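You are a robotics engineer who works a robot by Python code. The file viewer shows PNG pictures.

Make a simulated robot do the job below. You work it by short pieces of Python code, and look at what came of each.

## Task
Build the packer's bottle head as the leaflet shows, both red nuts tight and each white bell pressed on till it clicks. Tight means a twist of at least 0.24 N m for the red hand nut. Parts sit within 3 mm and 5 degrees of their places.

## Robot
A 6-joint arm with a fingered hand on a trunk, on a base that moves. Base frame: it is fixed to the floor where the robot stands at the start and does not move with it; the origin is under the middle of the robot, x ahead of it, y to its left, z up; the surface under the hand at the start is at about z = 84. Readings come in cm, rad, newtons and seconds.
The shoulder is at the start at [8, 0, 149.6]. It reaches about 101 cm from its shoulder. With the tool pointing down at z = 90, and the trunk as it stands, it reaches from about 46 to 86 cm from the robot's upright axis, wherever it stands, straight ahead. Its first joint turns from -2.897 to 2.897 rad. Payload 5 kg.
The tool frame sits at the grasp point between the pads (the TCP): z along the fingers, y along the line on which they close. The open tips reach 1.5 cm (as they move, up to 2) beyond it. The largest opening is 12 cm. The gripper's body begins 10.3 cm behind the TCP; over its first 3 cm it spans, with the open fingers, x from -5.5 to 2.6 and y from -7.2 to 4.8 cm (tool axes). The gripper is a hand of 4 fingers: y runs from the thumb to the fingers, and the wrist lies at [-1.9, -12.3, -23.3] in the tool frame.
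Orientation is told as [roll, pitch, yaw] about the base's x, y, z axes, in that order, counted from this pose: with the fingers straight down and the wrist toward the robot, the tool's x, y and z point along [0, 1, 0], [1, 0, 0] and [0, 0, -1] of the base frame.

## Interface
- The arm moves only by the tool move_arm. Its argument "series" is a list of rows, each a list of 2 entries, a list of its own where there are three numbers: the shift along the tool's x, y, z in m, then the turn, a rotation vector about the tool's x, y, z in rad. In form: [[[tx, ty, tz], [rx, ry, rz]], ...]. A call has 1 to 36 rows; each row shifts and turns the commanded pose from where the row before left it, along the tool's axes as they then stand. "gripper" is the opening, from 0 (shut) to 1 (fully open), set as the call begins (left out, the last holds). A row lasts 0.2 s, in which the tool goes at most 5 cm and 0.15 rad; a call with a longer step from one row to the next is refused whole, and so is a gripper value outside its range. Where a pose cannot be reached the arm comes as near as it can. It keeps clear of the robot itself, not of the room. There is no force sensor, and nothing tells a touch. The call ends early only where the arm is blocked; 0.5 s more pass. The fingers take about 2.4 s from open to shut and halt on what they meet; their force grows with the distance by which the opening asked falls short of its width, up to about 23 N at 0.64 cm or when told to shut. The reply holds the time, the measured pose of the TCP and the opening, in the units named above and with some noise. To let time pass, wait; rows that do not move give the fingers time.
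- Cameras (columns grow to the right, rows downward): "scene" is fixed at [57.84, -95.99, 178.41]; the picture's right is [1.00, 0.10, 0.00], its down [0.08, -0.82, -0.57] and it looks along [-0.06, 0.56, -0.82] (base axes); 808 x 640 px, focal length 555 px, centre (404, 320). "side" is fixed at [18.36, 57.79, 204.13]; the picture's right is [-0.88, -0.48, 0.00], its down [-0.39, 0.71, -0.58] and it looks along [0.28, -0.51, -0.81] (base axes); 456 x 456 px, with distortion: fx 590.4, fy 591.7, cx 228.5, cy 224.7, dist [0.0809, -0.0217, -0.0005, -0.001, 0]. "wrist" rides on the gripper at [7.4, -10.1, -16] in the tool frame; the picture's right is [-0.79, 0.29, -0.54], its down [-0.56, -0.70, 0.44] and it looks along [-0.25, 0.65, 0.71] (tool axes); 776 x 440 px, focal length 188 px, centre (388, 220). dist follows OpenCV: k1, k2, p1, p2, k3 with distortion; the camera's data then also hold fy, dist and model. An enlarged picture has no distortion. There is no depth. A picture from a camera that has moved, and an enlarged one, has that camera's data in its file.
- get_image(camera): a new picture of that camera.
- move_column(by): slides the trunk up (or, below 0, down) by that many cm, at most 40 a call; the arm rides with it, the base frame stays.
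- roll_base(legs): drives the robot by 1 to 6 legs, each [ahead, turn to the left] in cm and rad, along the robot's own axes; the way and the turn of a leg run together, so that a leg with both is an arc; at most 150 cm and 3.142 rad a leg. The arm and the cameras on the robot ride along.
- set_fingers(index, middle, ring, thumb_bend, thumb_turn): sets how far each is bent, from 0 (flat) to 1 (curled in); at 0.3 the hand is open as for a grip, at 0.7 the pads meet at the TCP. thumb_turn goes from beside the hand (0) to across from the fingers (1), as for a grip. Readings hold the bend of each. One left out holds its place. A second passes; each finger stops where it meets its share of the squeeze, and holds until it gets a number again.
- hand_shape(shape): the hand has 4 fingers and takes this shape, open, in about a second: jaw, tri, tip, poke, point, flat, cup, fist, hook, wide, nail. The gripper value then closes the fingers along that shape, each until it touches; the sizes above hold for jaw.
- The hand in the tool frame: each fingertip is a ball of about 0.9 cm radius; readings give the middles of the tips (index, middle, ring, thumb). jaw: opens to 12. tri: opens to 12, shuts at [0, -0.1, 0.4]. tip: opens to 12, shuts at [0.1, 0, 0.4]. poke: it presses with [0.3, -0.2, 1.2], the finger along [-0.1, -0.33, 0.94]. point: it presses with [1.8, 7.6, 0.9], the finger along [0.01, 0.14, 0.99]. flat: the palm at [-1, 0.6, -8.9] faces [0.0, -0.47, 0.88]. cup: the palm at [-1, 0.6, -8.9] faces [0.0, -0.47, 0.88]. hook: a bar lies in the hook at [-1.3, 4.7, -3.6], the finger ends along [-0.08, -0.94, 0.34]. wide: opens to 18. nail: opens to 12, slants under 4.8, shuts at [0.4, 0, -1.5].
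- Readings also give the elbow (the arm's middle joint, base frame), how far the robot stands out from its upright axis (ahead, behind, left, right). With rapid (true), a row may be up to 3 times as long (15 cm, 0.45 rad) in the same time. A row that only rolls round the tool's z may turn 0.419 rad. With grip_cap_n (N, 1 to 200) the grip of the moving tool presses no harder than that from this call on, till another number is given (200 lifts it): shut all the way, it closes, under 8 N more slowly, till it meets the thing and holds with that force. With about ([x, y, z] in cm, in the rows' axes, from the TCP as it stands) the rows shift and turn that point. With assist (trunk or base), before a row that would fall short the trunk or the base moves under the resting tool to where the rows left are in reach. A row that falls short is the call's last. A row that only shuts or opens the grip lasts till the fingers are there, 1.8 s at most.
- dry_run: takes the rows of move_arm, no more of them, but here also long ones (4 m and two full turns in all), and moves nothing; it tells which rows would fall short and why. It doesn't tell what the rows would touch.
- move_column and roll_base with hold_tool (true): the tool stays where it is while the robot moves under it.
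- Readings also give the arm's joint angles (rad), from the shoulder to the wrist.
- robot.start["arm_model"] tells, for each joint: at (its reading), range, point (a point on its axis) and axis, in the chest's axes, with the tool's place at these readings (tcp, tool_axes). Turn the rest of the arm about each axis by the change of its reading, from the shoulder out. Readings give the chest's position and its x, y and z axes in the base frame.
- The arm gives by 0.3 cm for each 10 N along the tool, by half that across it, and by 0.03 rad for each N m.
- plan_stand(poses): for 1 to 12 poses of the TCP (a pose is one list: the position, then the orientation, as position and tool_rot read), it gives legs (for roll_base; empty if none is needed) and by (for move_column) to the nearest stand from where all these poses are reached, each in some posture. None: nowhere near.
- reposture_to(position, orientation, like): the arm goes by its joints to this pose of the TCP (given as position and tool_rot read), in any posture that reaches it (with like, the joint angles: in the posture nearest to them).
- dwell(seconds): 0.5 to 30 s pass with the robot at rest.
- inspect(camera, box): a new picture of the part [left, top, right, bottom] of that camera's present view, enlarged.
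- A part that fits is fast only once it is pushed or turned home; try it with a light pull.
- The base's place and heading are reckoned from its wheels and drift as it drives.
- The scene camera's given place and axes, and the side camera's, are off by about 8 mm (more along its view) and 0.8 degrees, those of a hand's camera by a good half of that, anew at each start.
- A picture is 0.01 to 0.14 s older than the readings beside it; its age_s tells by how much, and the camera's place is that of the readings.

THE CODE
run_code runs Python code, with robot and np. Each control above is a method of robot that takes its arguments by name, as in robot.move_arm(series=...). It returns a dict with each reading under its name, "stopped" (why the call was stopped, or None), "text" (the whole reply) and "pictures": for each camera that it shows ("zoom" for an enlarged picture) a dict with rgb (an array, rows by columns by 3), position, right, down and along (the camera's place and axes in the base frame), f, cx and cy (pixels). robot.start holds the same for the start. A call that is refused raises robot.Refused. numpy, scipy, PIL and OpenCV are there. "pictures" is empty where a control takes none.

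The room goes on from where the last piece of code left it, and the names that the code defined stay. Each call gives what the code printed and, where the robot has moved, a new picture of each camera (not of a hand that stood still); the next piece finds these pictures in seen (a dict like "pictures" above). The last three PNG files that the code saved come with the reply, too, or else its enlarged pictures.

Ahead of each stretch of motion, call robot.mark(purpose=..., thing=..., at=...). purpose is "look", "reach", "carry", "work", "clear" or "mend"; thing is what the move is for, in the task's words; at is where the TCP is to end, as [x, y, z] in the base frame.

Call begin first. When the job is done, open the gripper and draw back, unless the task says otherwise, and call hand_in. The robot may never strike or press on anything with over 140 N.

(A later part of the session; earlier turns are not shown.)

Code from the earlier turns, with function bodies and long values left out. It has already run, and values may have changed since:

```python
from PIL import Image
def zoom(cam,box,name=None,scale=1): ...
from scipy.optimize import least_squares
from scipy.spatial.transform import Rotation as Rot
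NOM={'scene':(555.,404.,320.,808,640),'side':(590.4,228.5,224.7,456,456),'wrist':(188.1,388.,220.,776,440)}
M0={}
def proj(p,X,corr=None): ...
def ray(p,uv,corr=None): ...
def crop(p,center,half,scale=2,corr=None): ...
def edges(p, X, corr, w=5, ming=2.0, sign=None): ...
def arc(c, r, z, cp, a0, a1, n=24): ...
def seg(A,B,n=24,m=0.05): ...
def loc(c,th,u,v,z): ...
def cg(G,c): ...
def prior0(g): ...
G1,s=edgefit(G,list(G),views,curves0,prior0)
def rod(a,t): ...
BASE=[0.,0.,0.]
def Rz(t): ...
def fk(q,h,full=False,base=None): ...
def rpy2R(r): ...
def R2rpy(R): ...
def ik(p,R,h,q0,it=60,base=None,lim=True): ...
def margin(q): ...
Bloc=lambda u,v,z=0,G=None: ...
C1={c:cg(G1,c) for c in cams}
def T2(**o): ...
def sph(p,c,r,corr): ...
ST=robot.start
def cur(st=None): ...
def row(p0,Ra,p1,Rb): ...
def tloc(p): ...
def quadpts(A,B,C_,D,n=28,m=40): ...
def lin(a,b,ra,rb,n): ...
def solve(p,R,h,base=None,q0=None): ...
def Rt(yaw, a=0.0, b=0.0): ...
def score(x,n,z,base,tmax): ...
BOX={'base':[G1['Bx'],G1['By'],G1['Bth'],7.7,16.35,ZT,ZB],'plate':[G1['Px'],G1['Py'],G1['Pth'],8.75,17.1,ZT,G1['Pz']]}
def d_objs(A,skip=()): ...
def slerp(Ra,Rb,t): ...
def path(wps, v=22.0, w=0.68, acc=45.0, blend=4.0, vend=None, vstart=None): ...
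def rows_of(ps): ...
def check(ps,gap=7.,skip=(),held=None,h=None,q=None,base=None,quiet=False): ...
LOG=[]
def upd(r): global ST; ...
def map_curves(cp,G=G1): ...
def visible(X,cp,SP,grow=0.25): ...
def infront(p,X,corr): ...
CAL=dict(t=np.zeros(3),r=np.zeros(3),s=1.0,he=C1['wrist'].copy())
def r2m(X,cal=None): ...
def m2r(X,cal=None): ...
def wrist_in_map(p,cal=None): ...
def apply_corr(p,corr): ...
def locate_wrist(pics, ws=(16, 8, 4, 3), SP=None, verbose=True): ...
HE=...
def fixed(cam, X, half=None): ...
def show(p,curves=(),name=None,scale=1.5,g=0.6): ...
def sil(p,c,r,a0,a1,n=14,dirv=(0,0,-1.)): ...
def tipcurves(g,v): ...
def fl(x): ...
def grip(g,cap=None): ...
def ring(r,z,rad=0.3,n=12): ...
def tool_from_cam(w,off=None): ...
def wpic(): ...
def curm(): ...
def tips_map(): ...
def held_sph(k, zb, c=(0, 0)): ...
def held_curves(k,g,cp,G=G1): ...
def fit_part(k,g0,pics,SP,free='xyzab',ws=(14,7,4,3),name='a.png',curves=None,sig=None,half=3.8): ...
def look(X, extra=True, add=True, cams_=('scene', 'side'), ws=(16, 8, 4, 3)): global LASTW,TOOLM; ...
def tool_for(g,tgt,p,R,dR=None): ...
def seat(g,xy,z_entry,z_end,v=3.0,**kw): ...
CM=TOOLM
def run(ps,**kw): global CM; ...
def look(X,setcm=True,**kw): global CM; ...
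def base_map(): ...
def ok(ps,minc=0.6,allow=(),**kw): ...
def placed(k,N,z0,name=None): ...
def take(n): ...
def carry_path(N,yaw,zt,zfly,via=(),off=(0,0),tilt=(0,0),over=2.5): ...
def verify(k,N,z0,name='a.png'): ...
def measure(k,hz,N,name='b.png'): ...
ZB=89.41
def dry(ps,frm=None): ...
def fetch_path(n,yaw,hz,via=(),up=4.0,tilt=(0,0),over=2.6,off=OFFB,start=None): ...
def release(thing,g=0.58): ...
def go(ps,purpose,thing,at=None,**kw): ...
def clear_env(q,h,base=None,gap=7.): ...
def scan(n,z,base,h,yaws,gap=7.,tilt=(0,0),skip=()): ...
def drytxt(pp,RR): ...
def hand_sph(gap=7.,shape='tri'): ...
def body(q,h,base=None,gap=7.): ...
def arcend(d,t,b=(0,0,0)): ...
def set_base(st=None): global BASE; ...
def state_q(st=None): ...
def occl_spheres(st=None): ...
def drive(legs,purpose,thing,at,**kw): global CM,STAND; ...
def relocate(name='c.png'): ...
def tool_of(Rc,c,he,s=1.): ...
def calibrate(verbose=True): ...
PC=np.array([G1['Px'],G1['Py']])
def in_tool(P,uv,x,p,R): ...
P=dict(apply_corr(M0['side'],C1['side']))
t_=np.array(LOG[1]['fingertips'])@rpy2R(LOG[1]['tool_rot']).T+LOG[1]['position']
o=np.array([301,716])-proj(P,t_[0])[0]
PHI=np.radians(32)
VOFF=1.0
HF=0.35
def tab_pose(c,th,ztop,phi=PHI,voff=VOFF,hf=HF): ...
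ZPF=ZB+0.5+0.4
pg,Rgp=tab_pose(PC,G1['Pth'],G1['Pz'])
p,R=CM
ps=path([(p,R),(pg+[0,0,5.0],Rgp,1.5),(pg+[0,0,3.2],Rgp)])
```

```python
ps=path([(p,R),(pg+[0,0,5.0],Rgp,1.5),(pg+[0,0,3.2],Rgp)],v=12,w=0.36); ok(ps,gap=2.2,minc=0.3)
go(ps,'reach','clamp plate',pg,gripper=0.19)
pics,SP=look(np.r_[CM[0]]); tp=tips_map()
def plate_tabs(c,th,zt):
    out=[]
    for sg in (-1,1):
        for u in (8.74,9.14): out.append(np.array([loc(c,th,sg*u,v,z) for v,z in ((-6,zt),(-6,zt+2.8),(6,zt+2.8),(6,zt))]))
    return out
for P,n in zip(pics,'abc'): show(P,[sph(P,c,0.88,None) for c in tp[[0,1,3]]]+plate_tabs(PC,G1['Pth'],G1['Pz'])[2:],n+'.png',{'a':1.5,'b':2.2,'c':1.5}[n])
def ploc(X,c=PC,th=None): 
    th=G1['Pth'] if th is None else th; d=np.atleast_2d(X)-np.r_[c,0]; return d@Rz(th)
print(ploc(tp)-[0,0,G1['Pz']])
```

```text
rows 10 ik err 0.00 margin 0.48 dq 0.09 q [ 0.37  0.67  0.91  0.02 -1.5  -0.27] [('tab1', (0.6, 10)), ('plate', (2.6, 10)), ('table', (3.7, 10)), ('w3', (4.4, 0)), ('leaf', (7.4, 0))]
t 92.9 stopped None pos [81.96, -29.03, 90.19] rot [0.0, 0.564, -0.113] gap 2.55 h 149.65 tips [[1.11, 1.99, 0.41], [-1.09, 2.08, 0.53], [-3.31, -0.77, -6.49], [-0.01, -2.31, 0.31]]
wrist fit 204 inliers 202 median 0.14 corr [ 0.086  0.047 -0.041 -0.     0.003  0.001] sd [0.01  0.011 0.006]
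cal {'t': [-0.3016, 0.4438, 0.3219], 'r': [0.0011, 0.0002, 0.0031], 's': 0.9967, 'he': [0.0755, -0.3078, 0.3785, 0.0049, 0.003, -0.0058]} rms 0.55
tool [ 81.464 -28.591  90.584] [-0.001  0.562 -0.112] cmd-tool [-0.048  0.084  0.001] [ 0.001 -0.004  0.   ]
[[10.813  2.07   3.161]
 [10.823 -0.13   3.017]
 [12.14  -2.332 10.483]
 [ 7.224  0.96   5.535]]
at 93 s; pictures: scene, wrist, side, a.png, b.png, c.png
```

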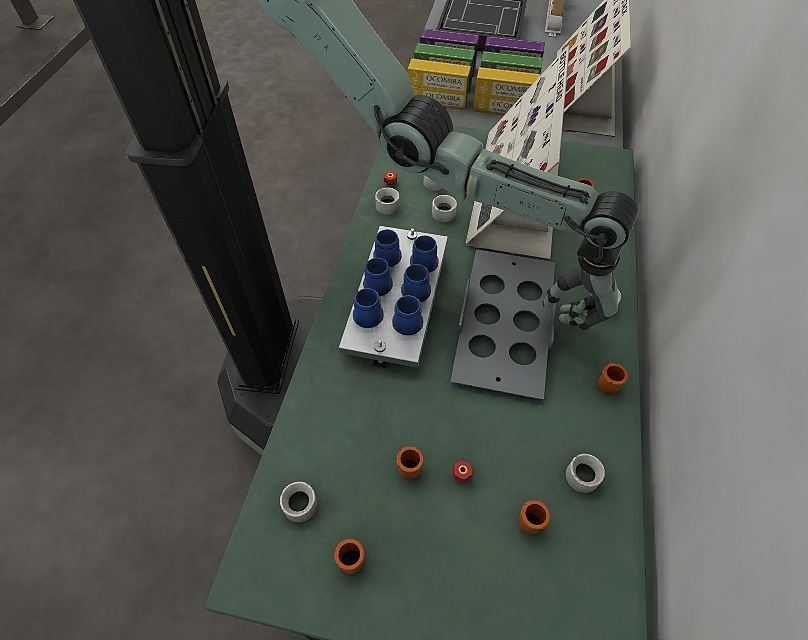

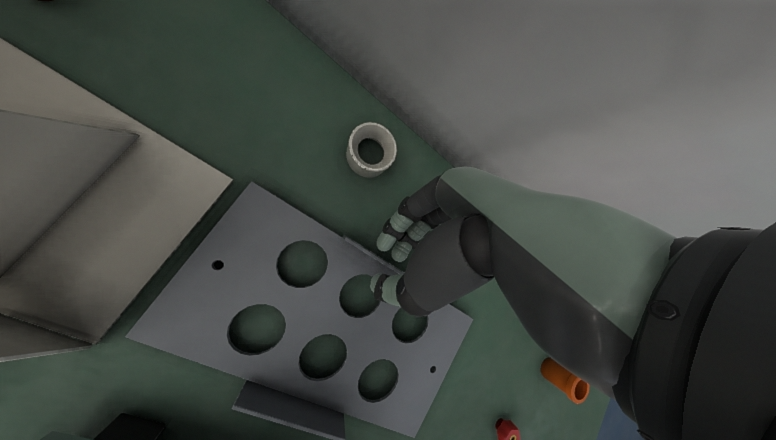

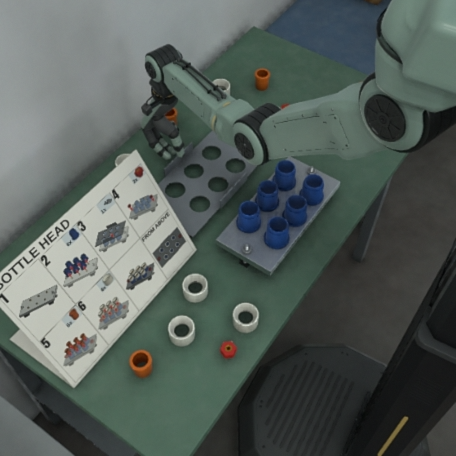

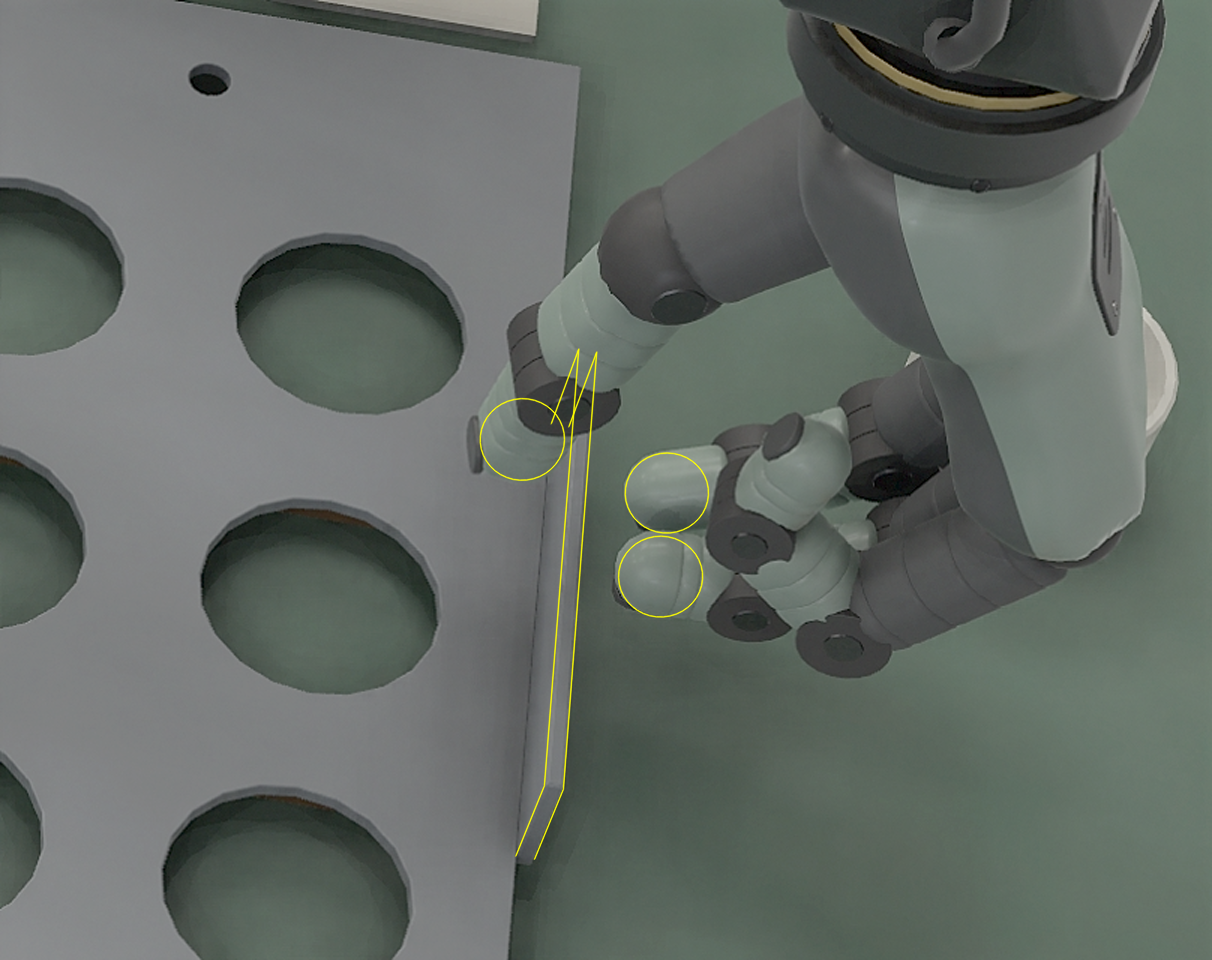

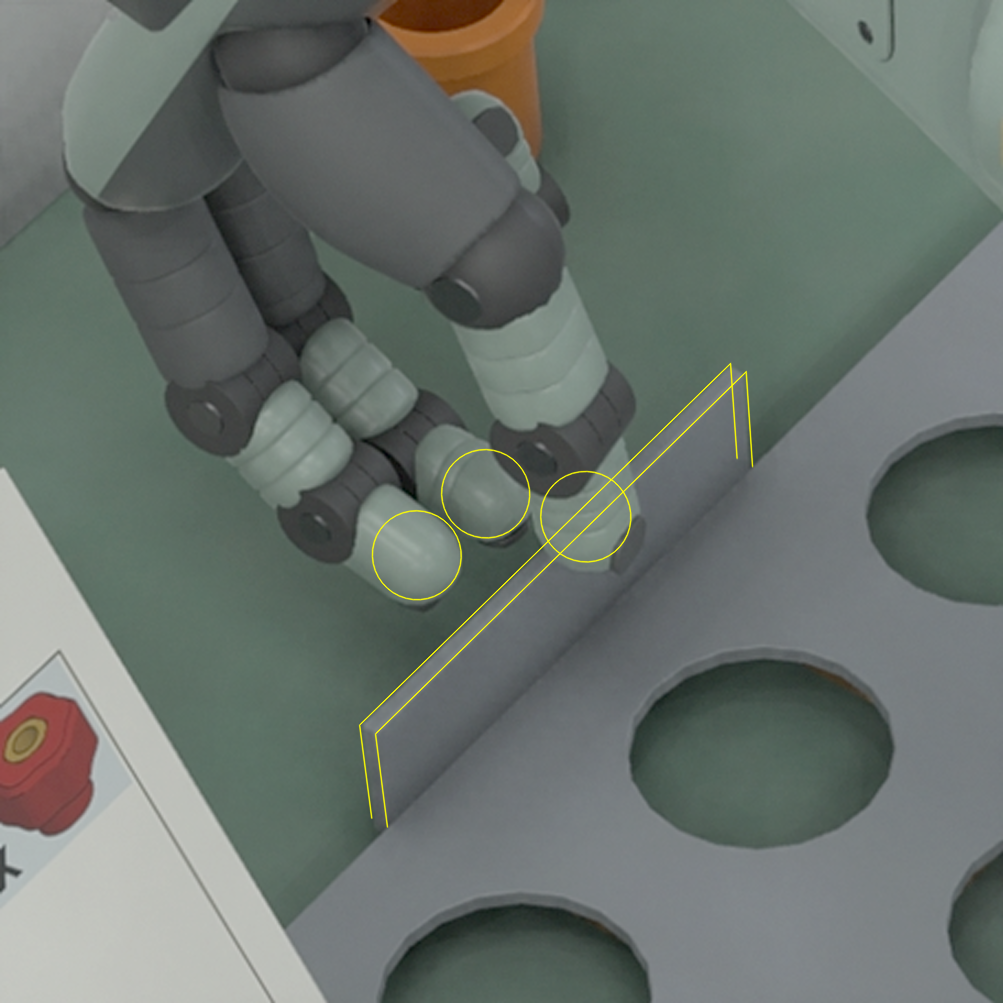

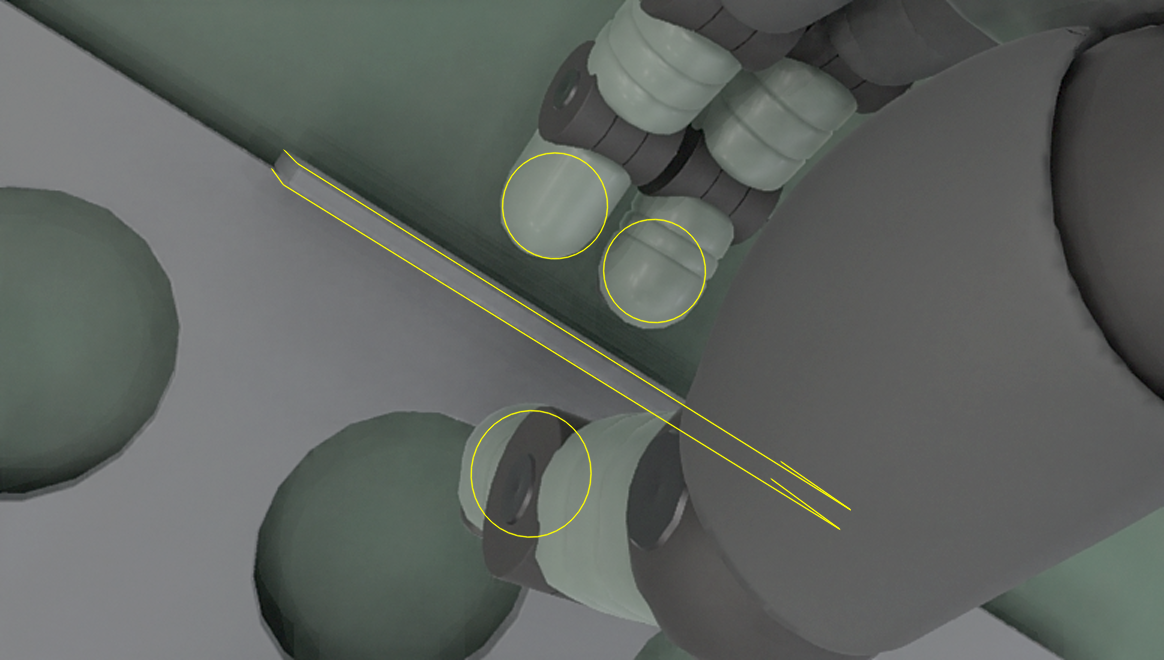

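```python
p,R=TOOLM
for P,sc,L in ((pics[0],1.5,[('mDIP',(752,620),-2.05),('mPIP',(843,647),-2.2),('tIP',(570,410),-1.1),('tMCP',(680,303),-1.3)]),(pics[1],2.2,[('iDIP',(315,528),2.05),('iPIP',(205,415),2.1),('tIP',(538,458),1.1),('tMCP',(455,297),1.3)])):
    for nm,uv,x in L:
        t=in_tool(P,np.array(uv)/sc,x,p,R); print(nm,t,ploc(p+R@t)-[0,0,G1['Pz']])
print(ST['bend'])
```

```text
mDIP [-2.05   3.528 -0.821] [[12.742 -1.13   3.365]]
mPIP [-2.2    5.309 -1.72 ] [[14.728 -1.281  3.177]]
tIP [-1.1   -3.291 -2.226] [[ 7.723 -0.173  8.188]]
tMCP [-1.3   -4.446 -6.468] [[ 9.007 -0.368 12.393]]
iDIP [ 2.05   3.305 -0.975] [[12.636  2.97   3.609]]
iPIP [ 2.1    4.553 -3.794] [[15.196  3.022  5.329]]
tIP [ 1.1   -3.52  -1.903] [[7.357 2.027 8.034]]
tMCP [ 1.3   -4.182 -5.8  ] [[ 8.875  2.231 11.684]]
[0.63, 0.63, 0.95, 0.61, 1.0]
at 93 s; pictures: none, as the robot has not moved
```

```python
def plate_curves(g,cp):
    Rp=Rot.from_rotvec([g['a'],g['b'],0]).as_matrix()@Rz(g['c']); c=np.array([g['x'],g['y'],g['z']]); cl=Rp.T@(cp-c); G=G1; cv=[]
    for i in (-.5,.5):
        for j in (-1,0,1): cv.append(arc((i*G['pitch'],j*G['pitch']),G['Hr'],0,cl,-70,70,16))
    for j in (-1,1): cv.append(arc((0,j*G['Sd']),G['hr'],0,cl,-80,80,10))
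    w,l=G['Pw']/2,G['Pl']/2
    for A_,B_ in (((-w,-l),(w,-l)),((w,-l),(w,-8)),((w,8),(w,l)),((w,l),(-w,l)),((-w,l),(-w,8)),((-w,-8),(-w,-l))):
        A_=np.r_[A_,0];B_=np.r_[B_,0]; nrm=np.cross(B_-A_,[0,0,1]); dz=np.array([0,0,-0.4 if nrm@(cl-A_)>0 else 0]); cv.append(seg(A_+dz,B_+dz,16))
    return [X@Rp.T+c for X in cv]
def plate_look(g0,ws=(24,14,7,4,3),wrist=True,name='a.png'):
    X=np.array([g0['x'],g0['y'],g0['z']]); SP=occl_spheres()
    pics=[fixed('scene',X,half=120),fixed('side',X,half=80)]
    g=fit_part('p',g0,pics,SP,free='xyzabc',ws=ws,name=None,curves=plate_curves)
    ims=[show(P,plate_curves(g,P['position']),None,900/P['rgb'].shape[0]) for P in pics]; Image.fromarray(np.hstack(ims)).save(name)
    return g
VOFF=2.0
p,R=CM; d=Rz(G1['Pth'])@np.array([-0.1,1.03,0]); 
ps=path([(p,R),(p+d+[0,0,-0.4],R,0.4),(p+d+[0,0,-3.25],R)],v=5,acc=25)
run(ps,gripper=0.16)
r=grip(0.0,200); print(r['text'])
PLATE_HOME=False
gp=plate_look(dict(x=PC[0],y=PC[1],z=G1['Pz'],a=0,b=0,c=G1['Pth']))
show(fixed('scene',CM[0]),name='b.png',scale=1.5)
```

```text
t 94.3 stopped None pos [81.9, -27.97, 86.82] rot [0.0, 0.564, -0.113] gap 1.82 h 149.65 tips [[1.03, 1.81, 0.48], [-1.13, 1.91, 0.47], [-3.32, -0.81, -6.58], [0.01, -1.92, 0.41]]
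t 95.4 stopped None pos [81.85, -27.97, 86.81] rot [0.001, 0.559, -0.117] gap 0.46 h 149.65 tips [[1.19, 1.12, 0.55], [-1.15, 1.21, 0.47], [-3.3, -0.73, -6.71], [0.0, -1.31, 0.4]]
t: 95.4
position: [81.85, -27.97, 86.81]
tool_rot: [0.001, 0.559, -0.117]
finger_gap: 0.46
shape: tri
bend: [0.68, 0.68, 0.96, 0.68, 1.0]
fingertips: [[1.19, 1.12, 0.55], [-1.15, 1.21, 0.47], [-3.3, -0.73, -6.71], [0.0, -1.31, 0.4]]
joint angles: [0.358, 0.684, 0.0, 0.782, 0.023, -1.384, -0.258]
elbow: [52.47, -18.23, 120.43]
joints allow a turn about the tool's z of: [1.047, -0.349]
trunk travel left (down, up): [-77.5, 6.5]
robot x, y, heading: [17.59, -7.4, -0.007]
stands out: [74.2, 29.6, 33.8, 33.8]
chest position: [17.76, -7.6, 149.65]
chest axes: [[0.9999, -0.0111, 0.0002], [0.0111, 0.9999, 0.0001], [-0.0002, -0.0001, 1.0]]
fit {'x': 72.091, 'y': -28.472, 'z': 86.036, 'a': -0.0, 'b': -0.0, 'c': -0.111} n [204, 144] inl 320 med 0.08 sd [0.003 0.004 0.006 0.001 0.001 0.   ]
at 95 s; pictures: scene, wrist, side, b.png
```

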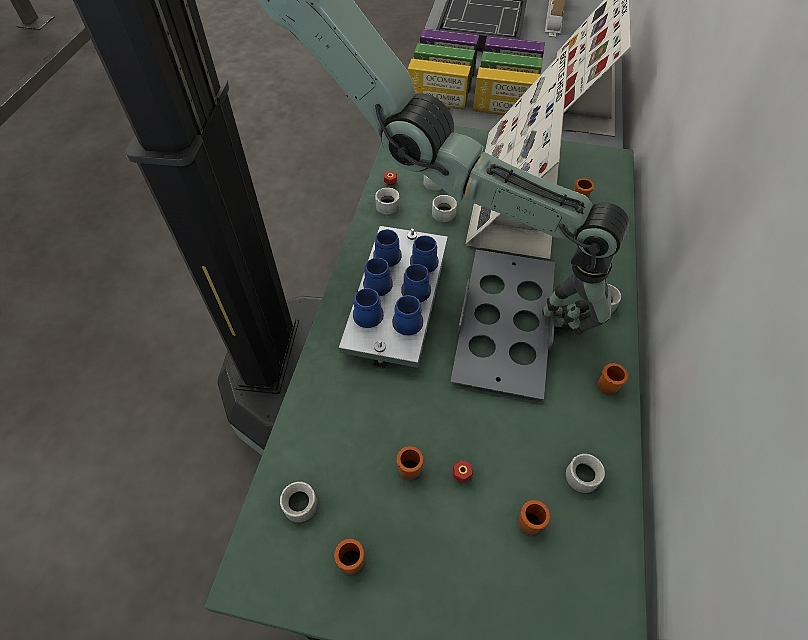

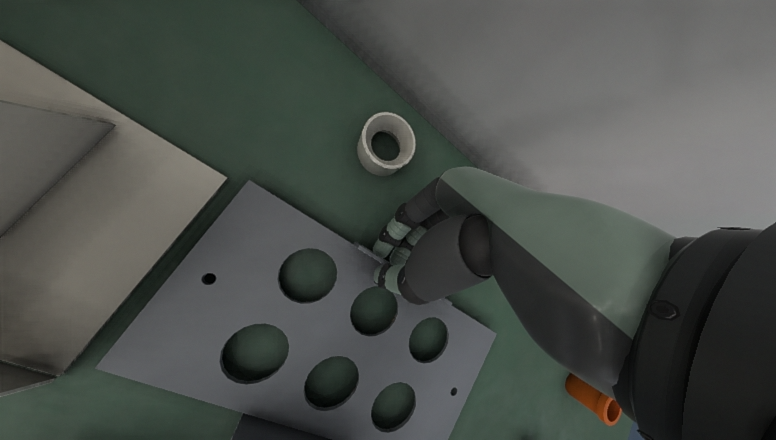

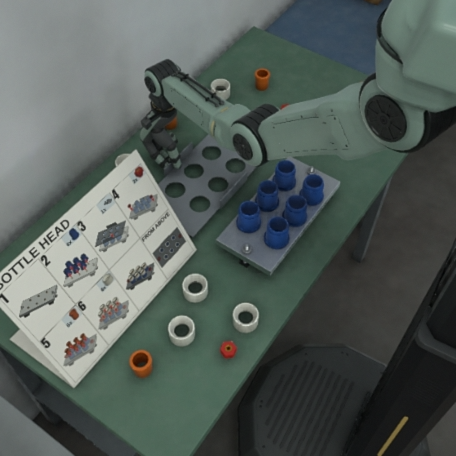

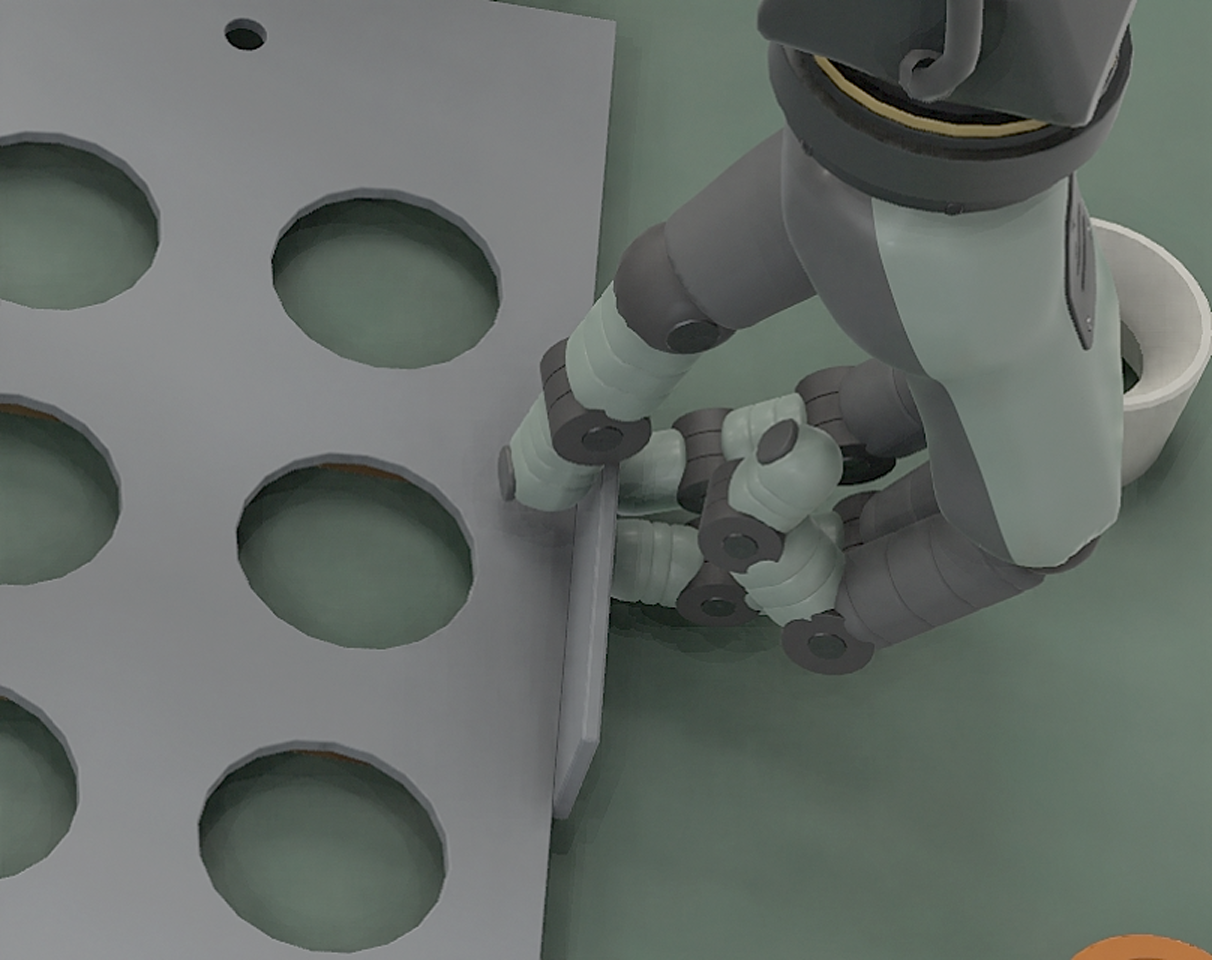

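```python
p,R=CM
BC=np.array([G1['Bx'],G1['By']])
ps=path([(p,R),(p+[0,0,2.0],R)],v=3,acc=15)
go(ps,'carry','clamp plate',tab_pose(BC,G1['Bth'],ZPF,voff=2.0)[0])
# coarse search over sag, then the fine fit
def plate_search(g0,pivot,bs,pics):
    best=None
    for b in bs:
        D=Rot.from_rotvec(Rz(g0['c'])@[0,b,0]); c=pivot+D.as_matrix()@(np.array([g0['x'],g0['y'],g0['z']])-pivot); rv=(D*Rot.from_rotvec([g0['a'],g0['b'],0])).as_rotvec()
        g=dict(x=c[0],y=c[1],z=c[2],a=rv[0],b=rv[1],c=g0['c']); sc=0
        for P in pics:
            for X in plate_curves(g,P['position']): sc+=len(edges(P,X,None,3,ming=4)[0])
        if best is None or sc>best[0]: best=(sc,b,g)
    print('search',best[:2]); return best[2]
X=np.r_[PC,88]; pics=[fixed('scene',X,half=120),fixed('side',X,half=80)]
g0=dict(gp); g0['z']+=2.0
g0=plate_search(g0,CM[0],np.arange(-0.2,0.05,0.01),pics)
gp=plate_look(g0,ws=(14,7,4,3))
show(fixed('scene',CM[0]),name='b.png',scale=1.5)
```

```text
t 97.7 stopped None pos [81.99, -27.92, 88.86] rot [0.006, 0.557, -0.113] gap 0.4 h 149.55 tips [[1.13, 0.99, 0.55], [-1.21, 1.23, 0.46], [-3.36, -0.52, -7.8], [-0.12, -1.03, 0.36]]
search (121, np.float64(1.6653345369377348e-16))
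fit {'x': 72.543, 'y': -28.417, 'z': 87.642, 'a': 0.037, 'b': 0.047, 'c': -0.052} n [126, 48] inl 83 med 0.92 sd [0.013 0.021 0.032 0.001 0.002 0.001]
at 98 s; pictures: scene, wrist, side, b.png
```

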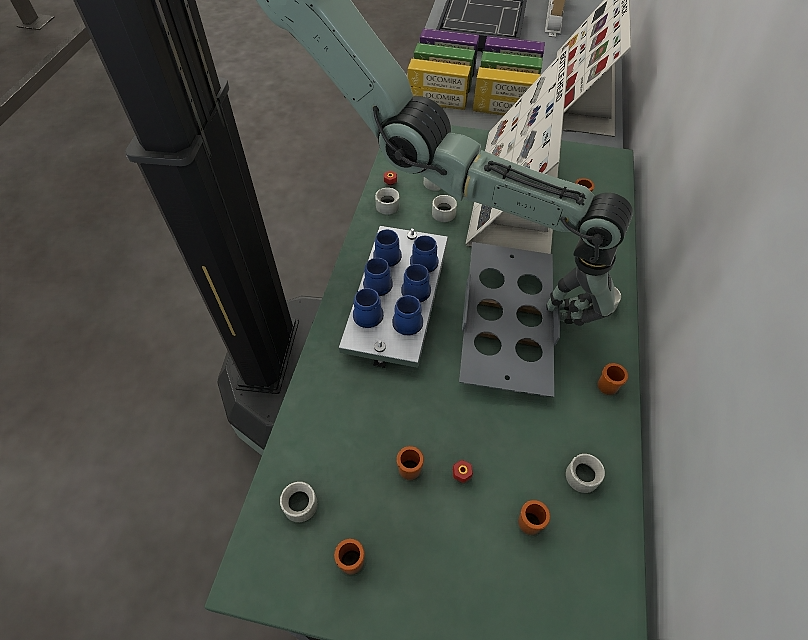

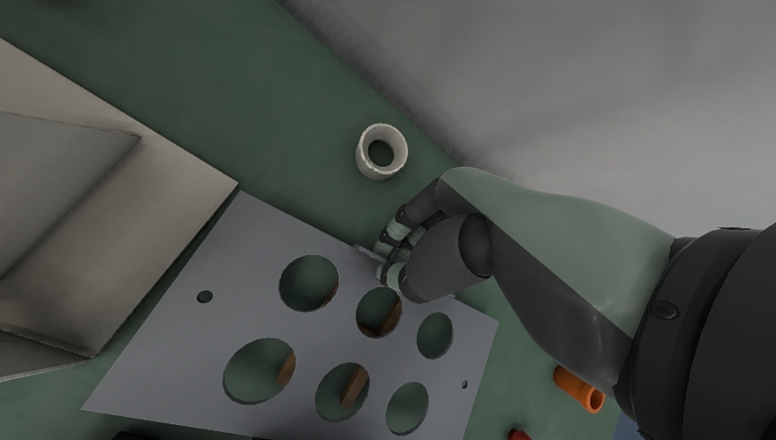

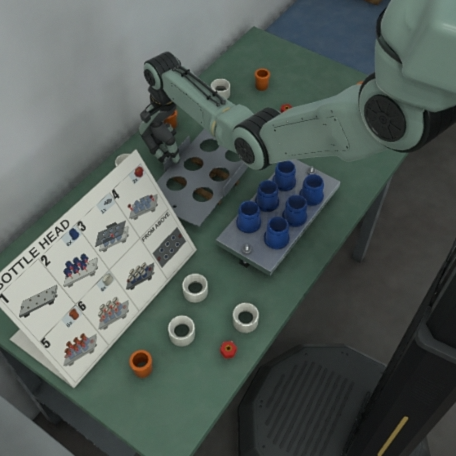

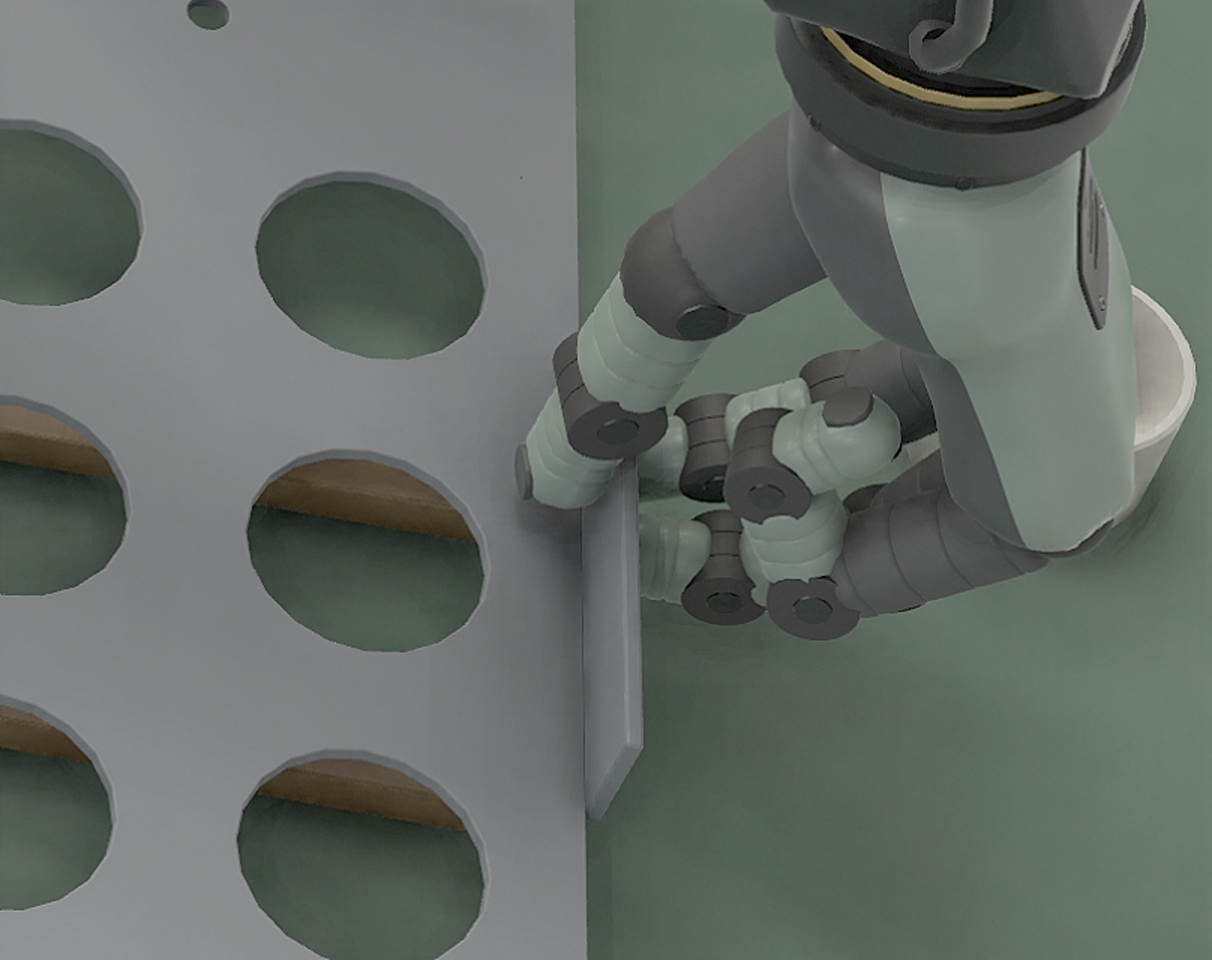

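```python
def raw(cam):
    f0,cx0,cy0,W,H=NOM[cam]; p0=dict(M0[cam]); p0.pop('_s',None); p0.update(f=f0,cx=cx0,cy=cy0); return apply_corr(p0,C1[cam])
def plate_T(g): return Rot.from_rotvec([g['a'],g['b'],0]).as_matrix()@Rz(g['c']),np.array([g['x'],g['y'],g['z']])
def plate_pnp(g0,obs):
    ks=list('xyzabc')
    def f(x):
        Rp,c=plate_T(dict(zip(ks,x))); return np.concatenate([proj(P,Rp@np.array(X,float)+c)[0]-uv for P,X,uv in obs]+[(x-[g0[k] for k in ks])/[2,2,2,.3,.3,.3]])
    s=least_squares(f,[g0[k] for k in ks]); print(s.x,np.abs(s.fun).max()); return dict(zip(ks,map(float,s.x)))
w,l=G1['Pw']/2,G1['Pl']/2; SC=raw('scene'); SD=raw('side')
g0=plate_pnp(gp,[(SC,(-w,l,0),(471.5,249.5)),(SC,(w,-l,0),(553.5,396)),(SC,(-w,-l,0),(459.5,380.5)),(SC,(0,14.73,0),(512.5,256.5)),(SC,(0,-14.73,0),(507.5,378)),(SD,(-w,l,0),(199.5,224.5)),(SD,(-3.98,7.96,0),(203,194.5)),(SD,(3.98,7.96,0),(177.5,183.5))])
gp=plate_look(g0,ws=(14,7,4,3))
```

```text
[ 72.257 -29.564  88.771  -0.018   0.047  -0.04 ] 3.7612059603071373
fit {'x': 72.294, 'y': -29.179, 'z': 88.662, 'a': 0.027, 'b': 0.072, 'c': -0.033} n [200, 138] inl 333 med 0.12 sd [0.004 0.005 0.006 0.001 0.001 0.   ]
at 98 s; pictures: none, as the robot has not moved
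```

```python
def plate_tool(g,cxy,z,th,tool=None):
    p,R=tool or CM; Rp,c=plate_T(g); D=Rz(th)@Rp.T; return np.r_[cxy,z]+D@(p-c),D@R
def plate_rel(g,tool=None):
    p,R=tool or CM; Rp,c=plate_T(g); return R.T@(c-p),R.T@Rp
def plate_pred(rel,tool=None):
    p,R=tool or CM; c=p+R@rel[0]; Rp=R@rel[1]; n=Rp[:,2]; ax=np.cross([0,0,1],n); rv=ax/max(np.linalg.norm(ax),1e-9)*np.arccos(n[2]); Y=Rot.from_rotvec(rv).as_matrix().T@Rp
    return dict(x=c[0],y=c[1],z=c[2],a=rv[0],b=rv[1],c=np.arctan2(Y[1,0],Y[0,0]))
for k in ('plate','tab1','tab-1'): BOX.pop(k,None)
rel=plate_rel(gp)
hp=np.array([[u,v,-0.2,0.2] for u in np.linspace(-9,9,9) for v in np.linspace(-17,17,15)]); hp[:,:3]=hp[:,:3]@rel[1].T+rel[0]
p,R=CM; up=plate_tool(gp,np.array([71.9,-29.3]),97.3,G1['Bth'])
ps=path([(p,R),up],v=8,w=0.15,acc=15); ok(ps,gap=0.5,held=hp); assert dry(ps)
run(ps)
gp=plate_look(plate_pred(rel),ws=(24,14,7,4,3)); rel2=plate_rel(gp); print(rel2[0]-rel[0],Rot.from_matrix(rel[1].T@rel2[1]).as_rotvec())
Image.open('a.png').save('b.png')
z=zoom('wrist',[330,205,460,305]); show(z,name='c.png')
```

```text
rows 8 ik err 0.00 margin 0.29 dq 0.07 q [ 0.37  0.6   1.28  0.01 -1.72 -0.19] [('held-leaf', (2.7, 6)), ('table', (2.9, 0)), ('held-base', (5.0, 0)), ('w3', (5.2, 0)), ('held-bN2', (6.7, 0))]
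dry: every row is in reach
t 99.7 stopped None pos [81.56, -28.83, 98.29] rot [-0.026, 0.489, -0.203] gap 0.4 h 149.55 tips [[1.13, 0.99, 0.55], [-1.29, 1.21, 0.41], [-3.36, -0.52, -7.8], [-0.12, -1.03, 0.36]]
fit {'x': 71.835, 'y': -29.516, 'z': 97.528, 'a': -0.028, 'b': 0.009, 'c': -0.103} n [195, 126] inl 294 med 0.12 sd [0.003 0.005 0.006 0.    0.001 0.   ]
[-0.229 -0.125 -0.186] [-0.029  0.006  0.009]
at 100 s; pictures: scene, wrist, side, c.png
```

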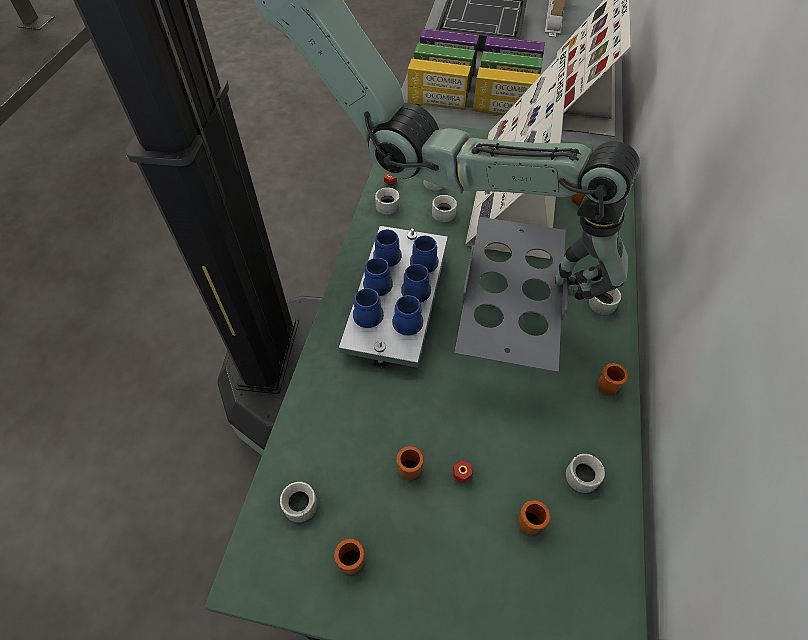

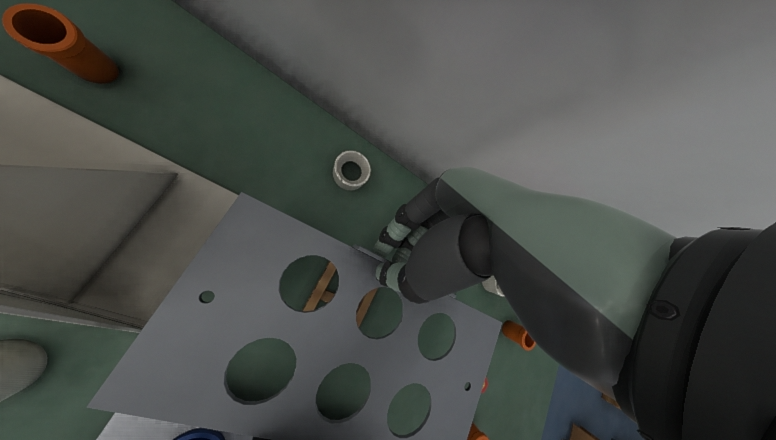

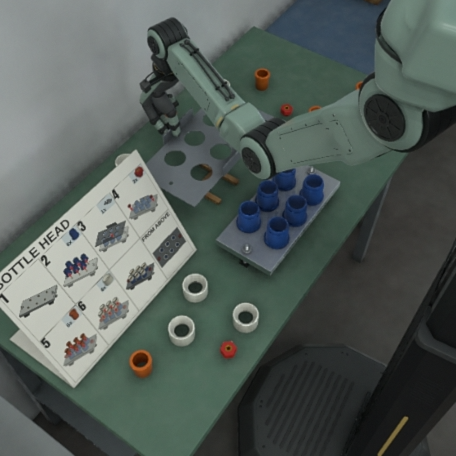

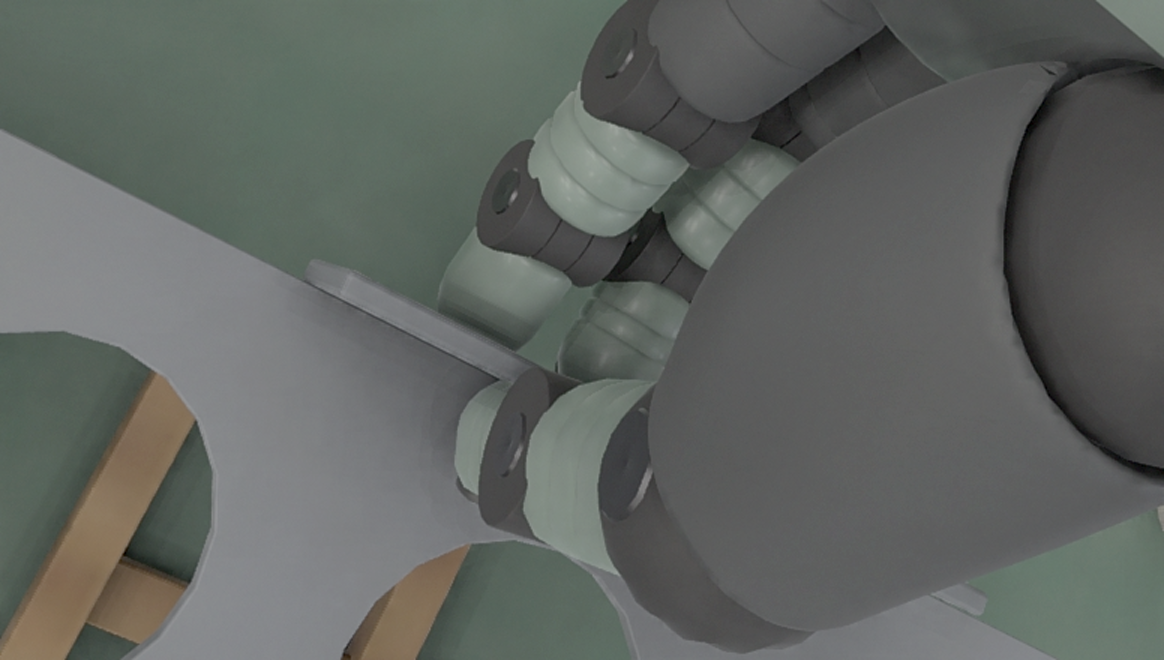

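```python
rel=rel2
r=drive([[-14,0]],'carry','clamp plate',tab_pose(BC,G1['Bth'],ZPF,voff=2.0)[0])
gp=plate_look(plate_pred(rel),ws=(30,20,14,7,4,3)); rel2=plate_rel(gp); print(rel2[0]-rel[0],Rot.from_matrix(rel[1].T@rel2[1]).as_rotvec())
Image.open('a.png').save('b.png')
z=zoom('wrist',[330,205,460,305]); show(z,name='c.png')
Image.open('b.png').save('a.png')
```

```text
t 101.6 stopped None pos [66.94, -28.7, 98.41] rot [-0.023, 0.489, -0.204] gap 0.46 h 149.56 tips [[1.16, 0.78, 0.46], [-1.29, 1.21, 0.41], [-3.36, -0.52, -7.8], [-0.07, -1.09, 0.25]]
[3.26, -7.2, -0.015] [3.17, -7.4, 149.56] [0.9999, -0.0144, 0.0008]
fit {'x': 57.592, 'y': -29.494, 'z': 97.543, 'a': -0.02, 'b': 0.001, 'c': -0.107} n [191, 139] inl 316 med 0.13 sd [0.003 0.005 0.006 0.    0.001 0.   ]
[0.096 0.43  0.127] [ 0.012 -0.006 -0.005]
at 102 s; pictures: scene, wrist, side, c.png
```

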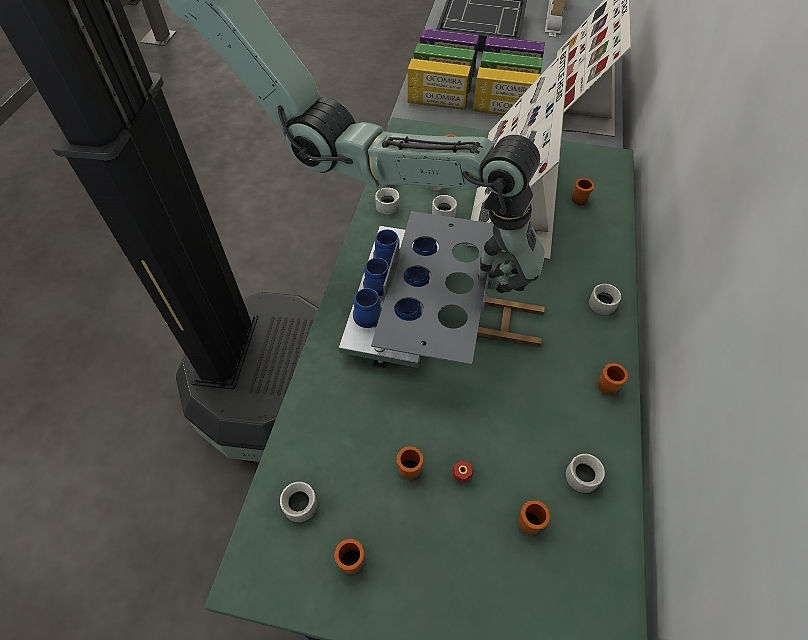

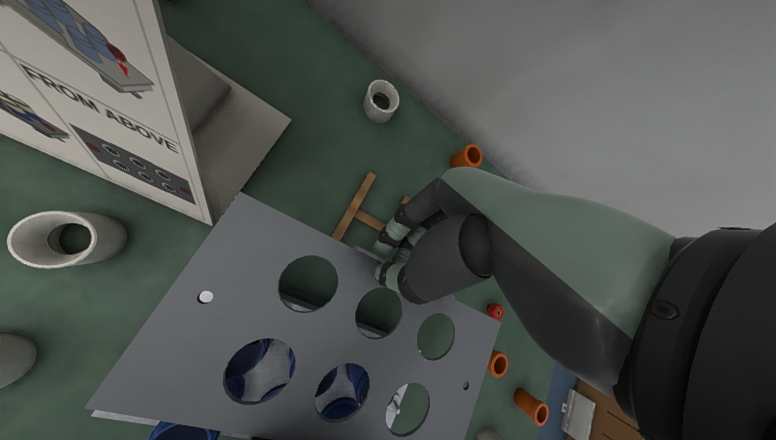

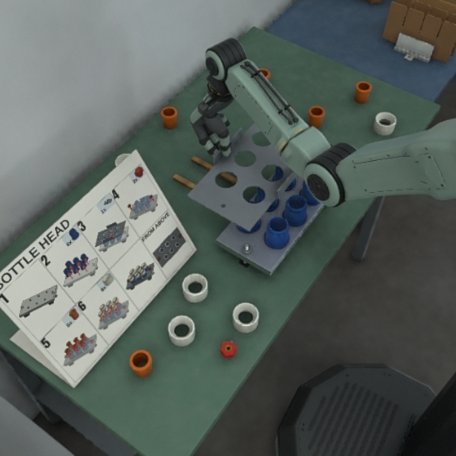

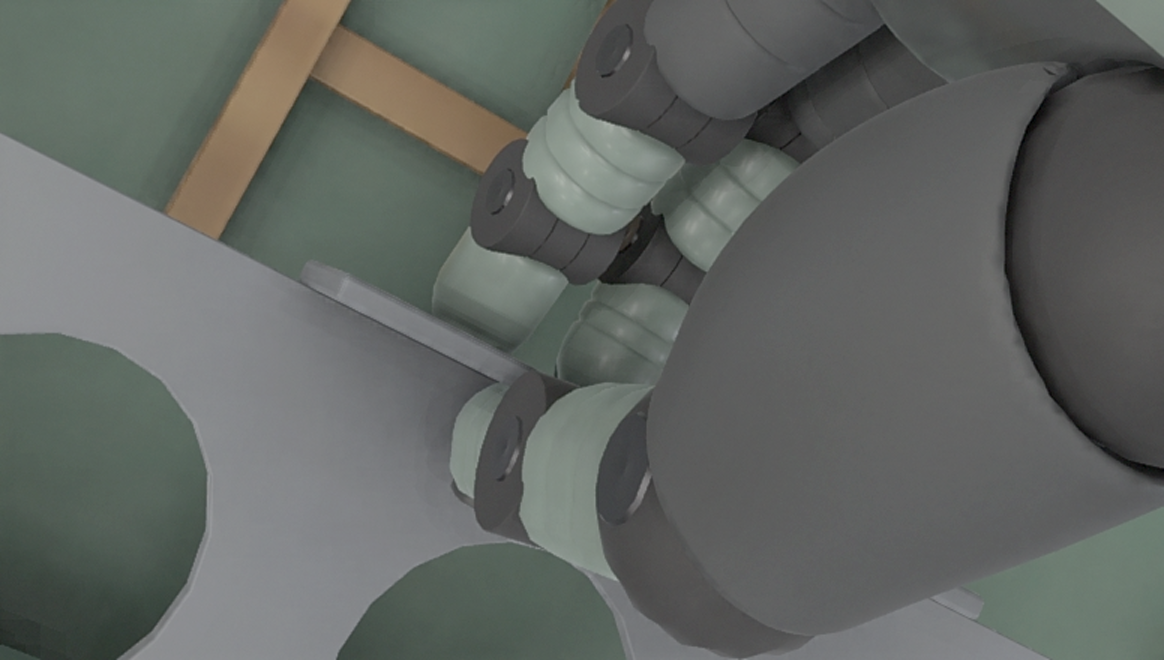

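```python
rel=rel2
hp=np.array([[u,v,-0.2,0.2] for u in np.linspace(-9,9,9) for v in np.linspace(-17,17,15)]); hp[:,:3]=hp[:,:3]@rel[1].T+rel[0]
p,R=CM; a=plate_tool(gp,BC,97.2,G1['Bth']); b=plate_tool(gp,BC,96.3,G1['Bth'])
ps=path([(p,R),(*a,1.0),b],v=9,w=0.15,acc=15); ok(ps,gap=0.5,held=hp,minc=0.4); assert dry(ps)
run(ps)
gp=plate_look(plate_pred(rel),ws=(20,14,7,4,3)); rel2=plate_rel(gp); print(rel2[0]-rel[0],Rot.from_matrix(rel[1].T@rel2[1]).as_rotvec(),BC,G1['Bth'])
```

```text
rows 8 ik err 0.00 margin 0.15 dq 0.07 q [ 0.38  0.37  1.63  0.03 -1.85 -0.19] [('held-bN5', (0.6, 8)), ('held-bN3', (0.7, 8)), ('held-bN1', (0.7, 8)), ('held-bN4', (0.7, 8)), ('held-bN6', (0.7, 8))]
dry: every row is in reach
t 103.6 stopped None pos [58.8, -25.23, 97.03] rot [0.001, 0.494, -0.201] gap 0.4 h 149.6 tips [[1.11, 0.91, 0.5], [-1.07, 1.2, 0.54], [-3.36, -0.52, -7.8], [-0.07, -1.11, 0.29]]
code47:7: RuntimeWarning: invalid value encountered in arccos
  p,R=tool or CM; c=p+R@rel[0]; Rp=R@rel[1]; n=Rp[:,2]; ax=np.cross([0,0,1],n); rv=ax/max(np.linalg.norm(ax),1e-9)*np.arccos(n[2]); Y=Rot.from_rotvec(rv).as_matrix().T@Rp
Traceback (most recent call last):
  File "code49", line 7, in <module>
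    gp=plate_look(plate_pred(rel),ws=(20,14,7,4,3)); rel2=plate_rel(gp); print(rel2[0]-rel[0],Rot.from_matrix(rel[1].T@rel2[1]).as_rotvec(),BC,G1['Bth'])
  File "code44", line 14, in plate_look
    g=fit_part('p',g0,pics,SP,free='xyzabc',ws=ws,name=None,curves=plate_curves)
  File "code21", line 25, in fit_part
    s=least_squares(f,[g[a] for a in free],loss='cauchy',f_scale=max(0.5,w/6),x_scale=[sig[a] for a in free]); g.update(zip(free,map(float,s.x)))
ValueError: Initial guess is outside of provided bounds
at 104 s; pictures: scene, wrist, side, 494_zoom.png, 495_zoom.png
```

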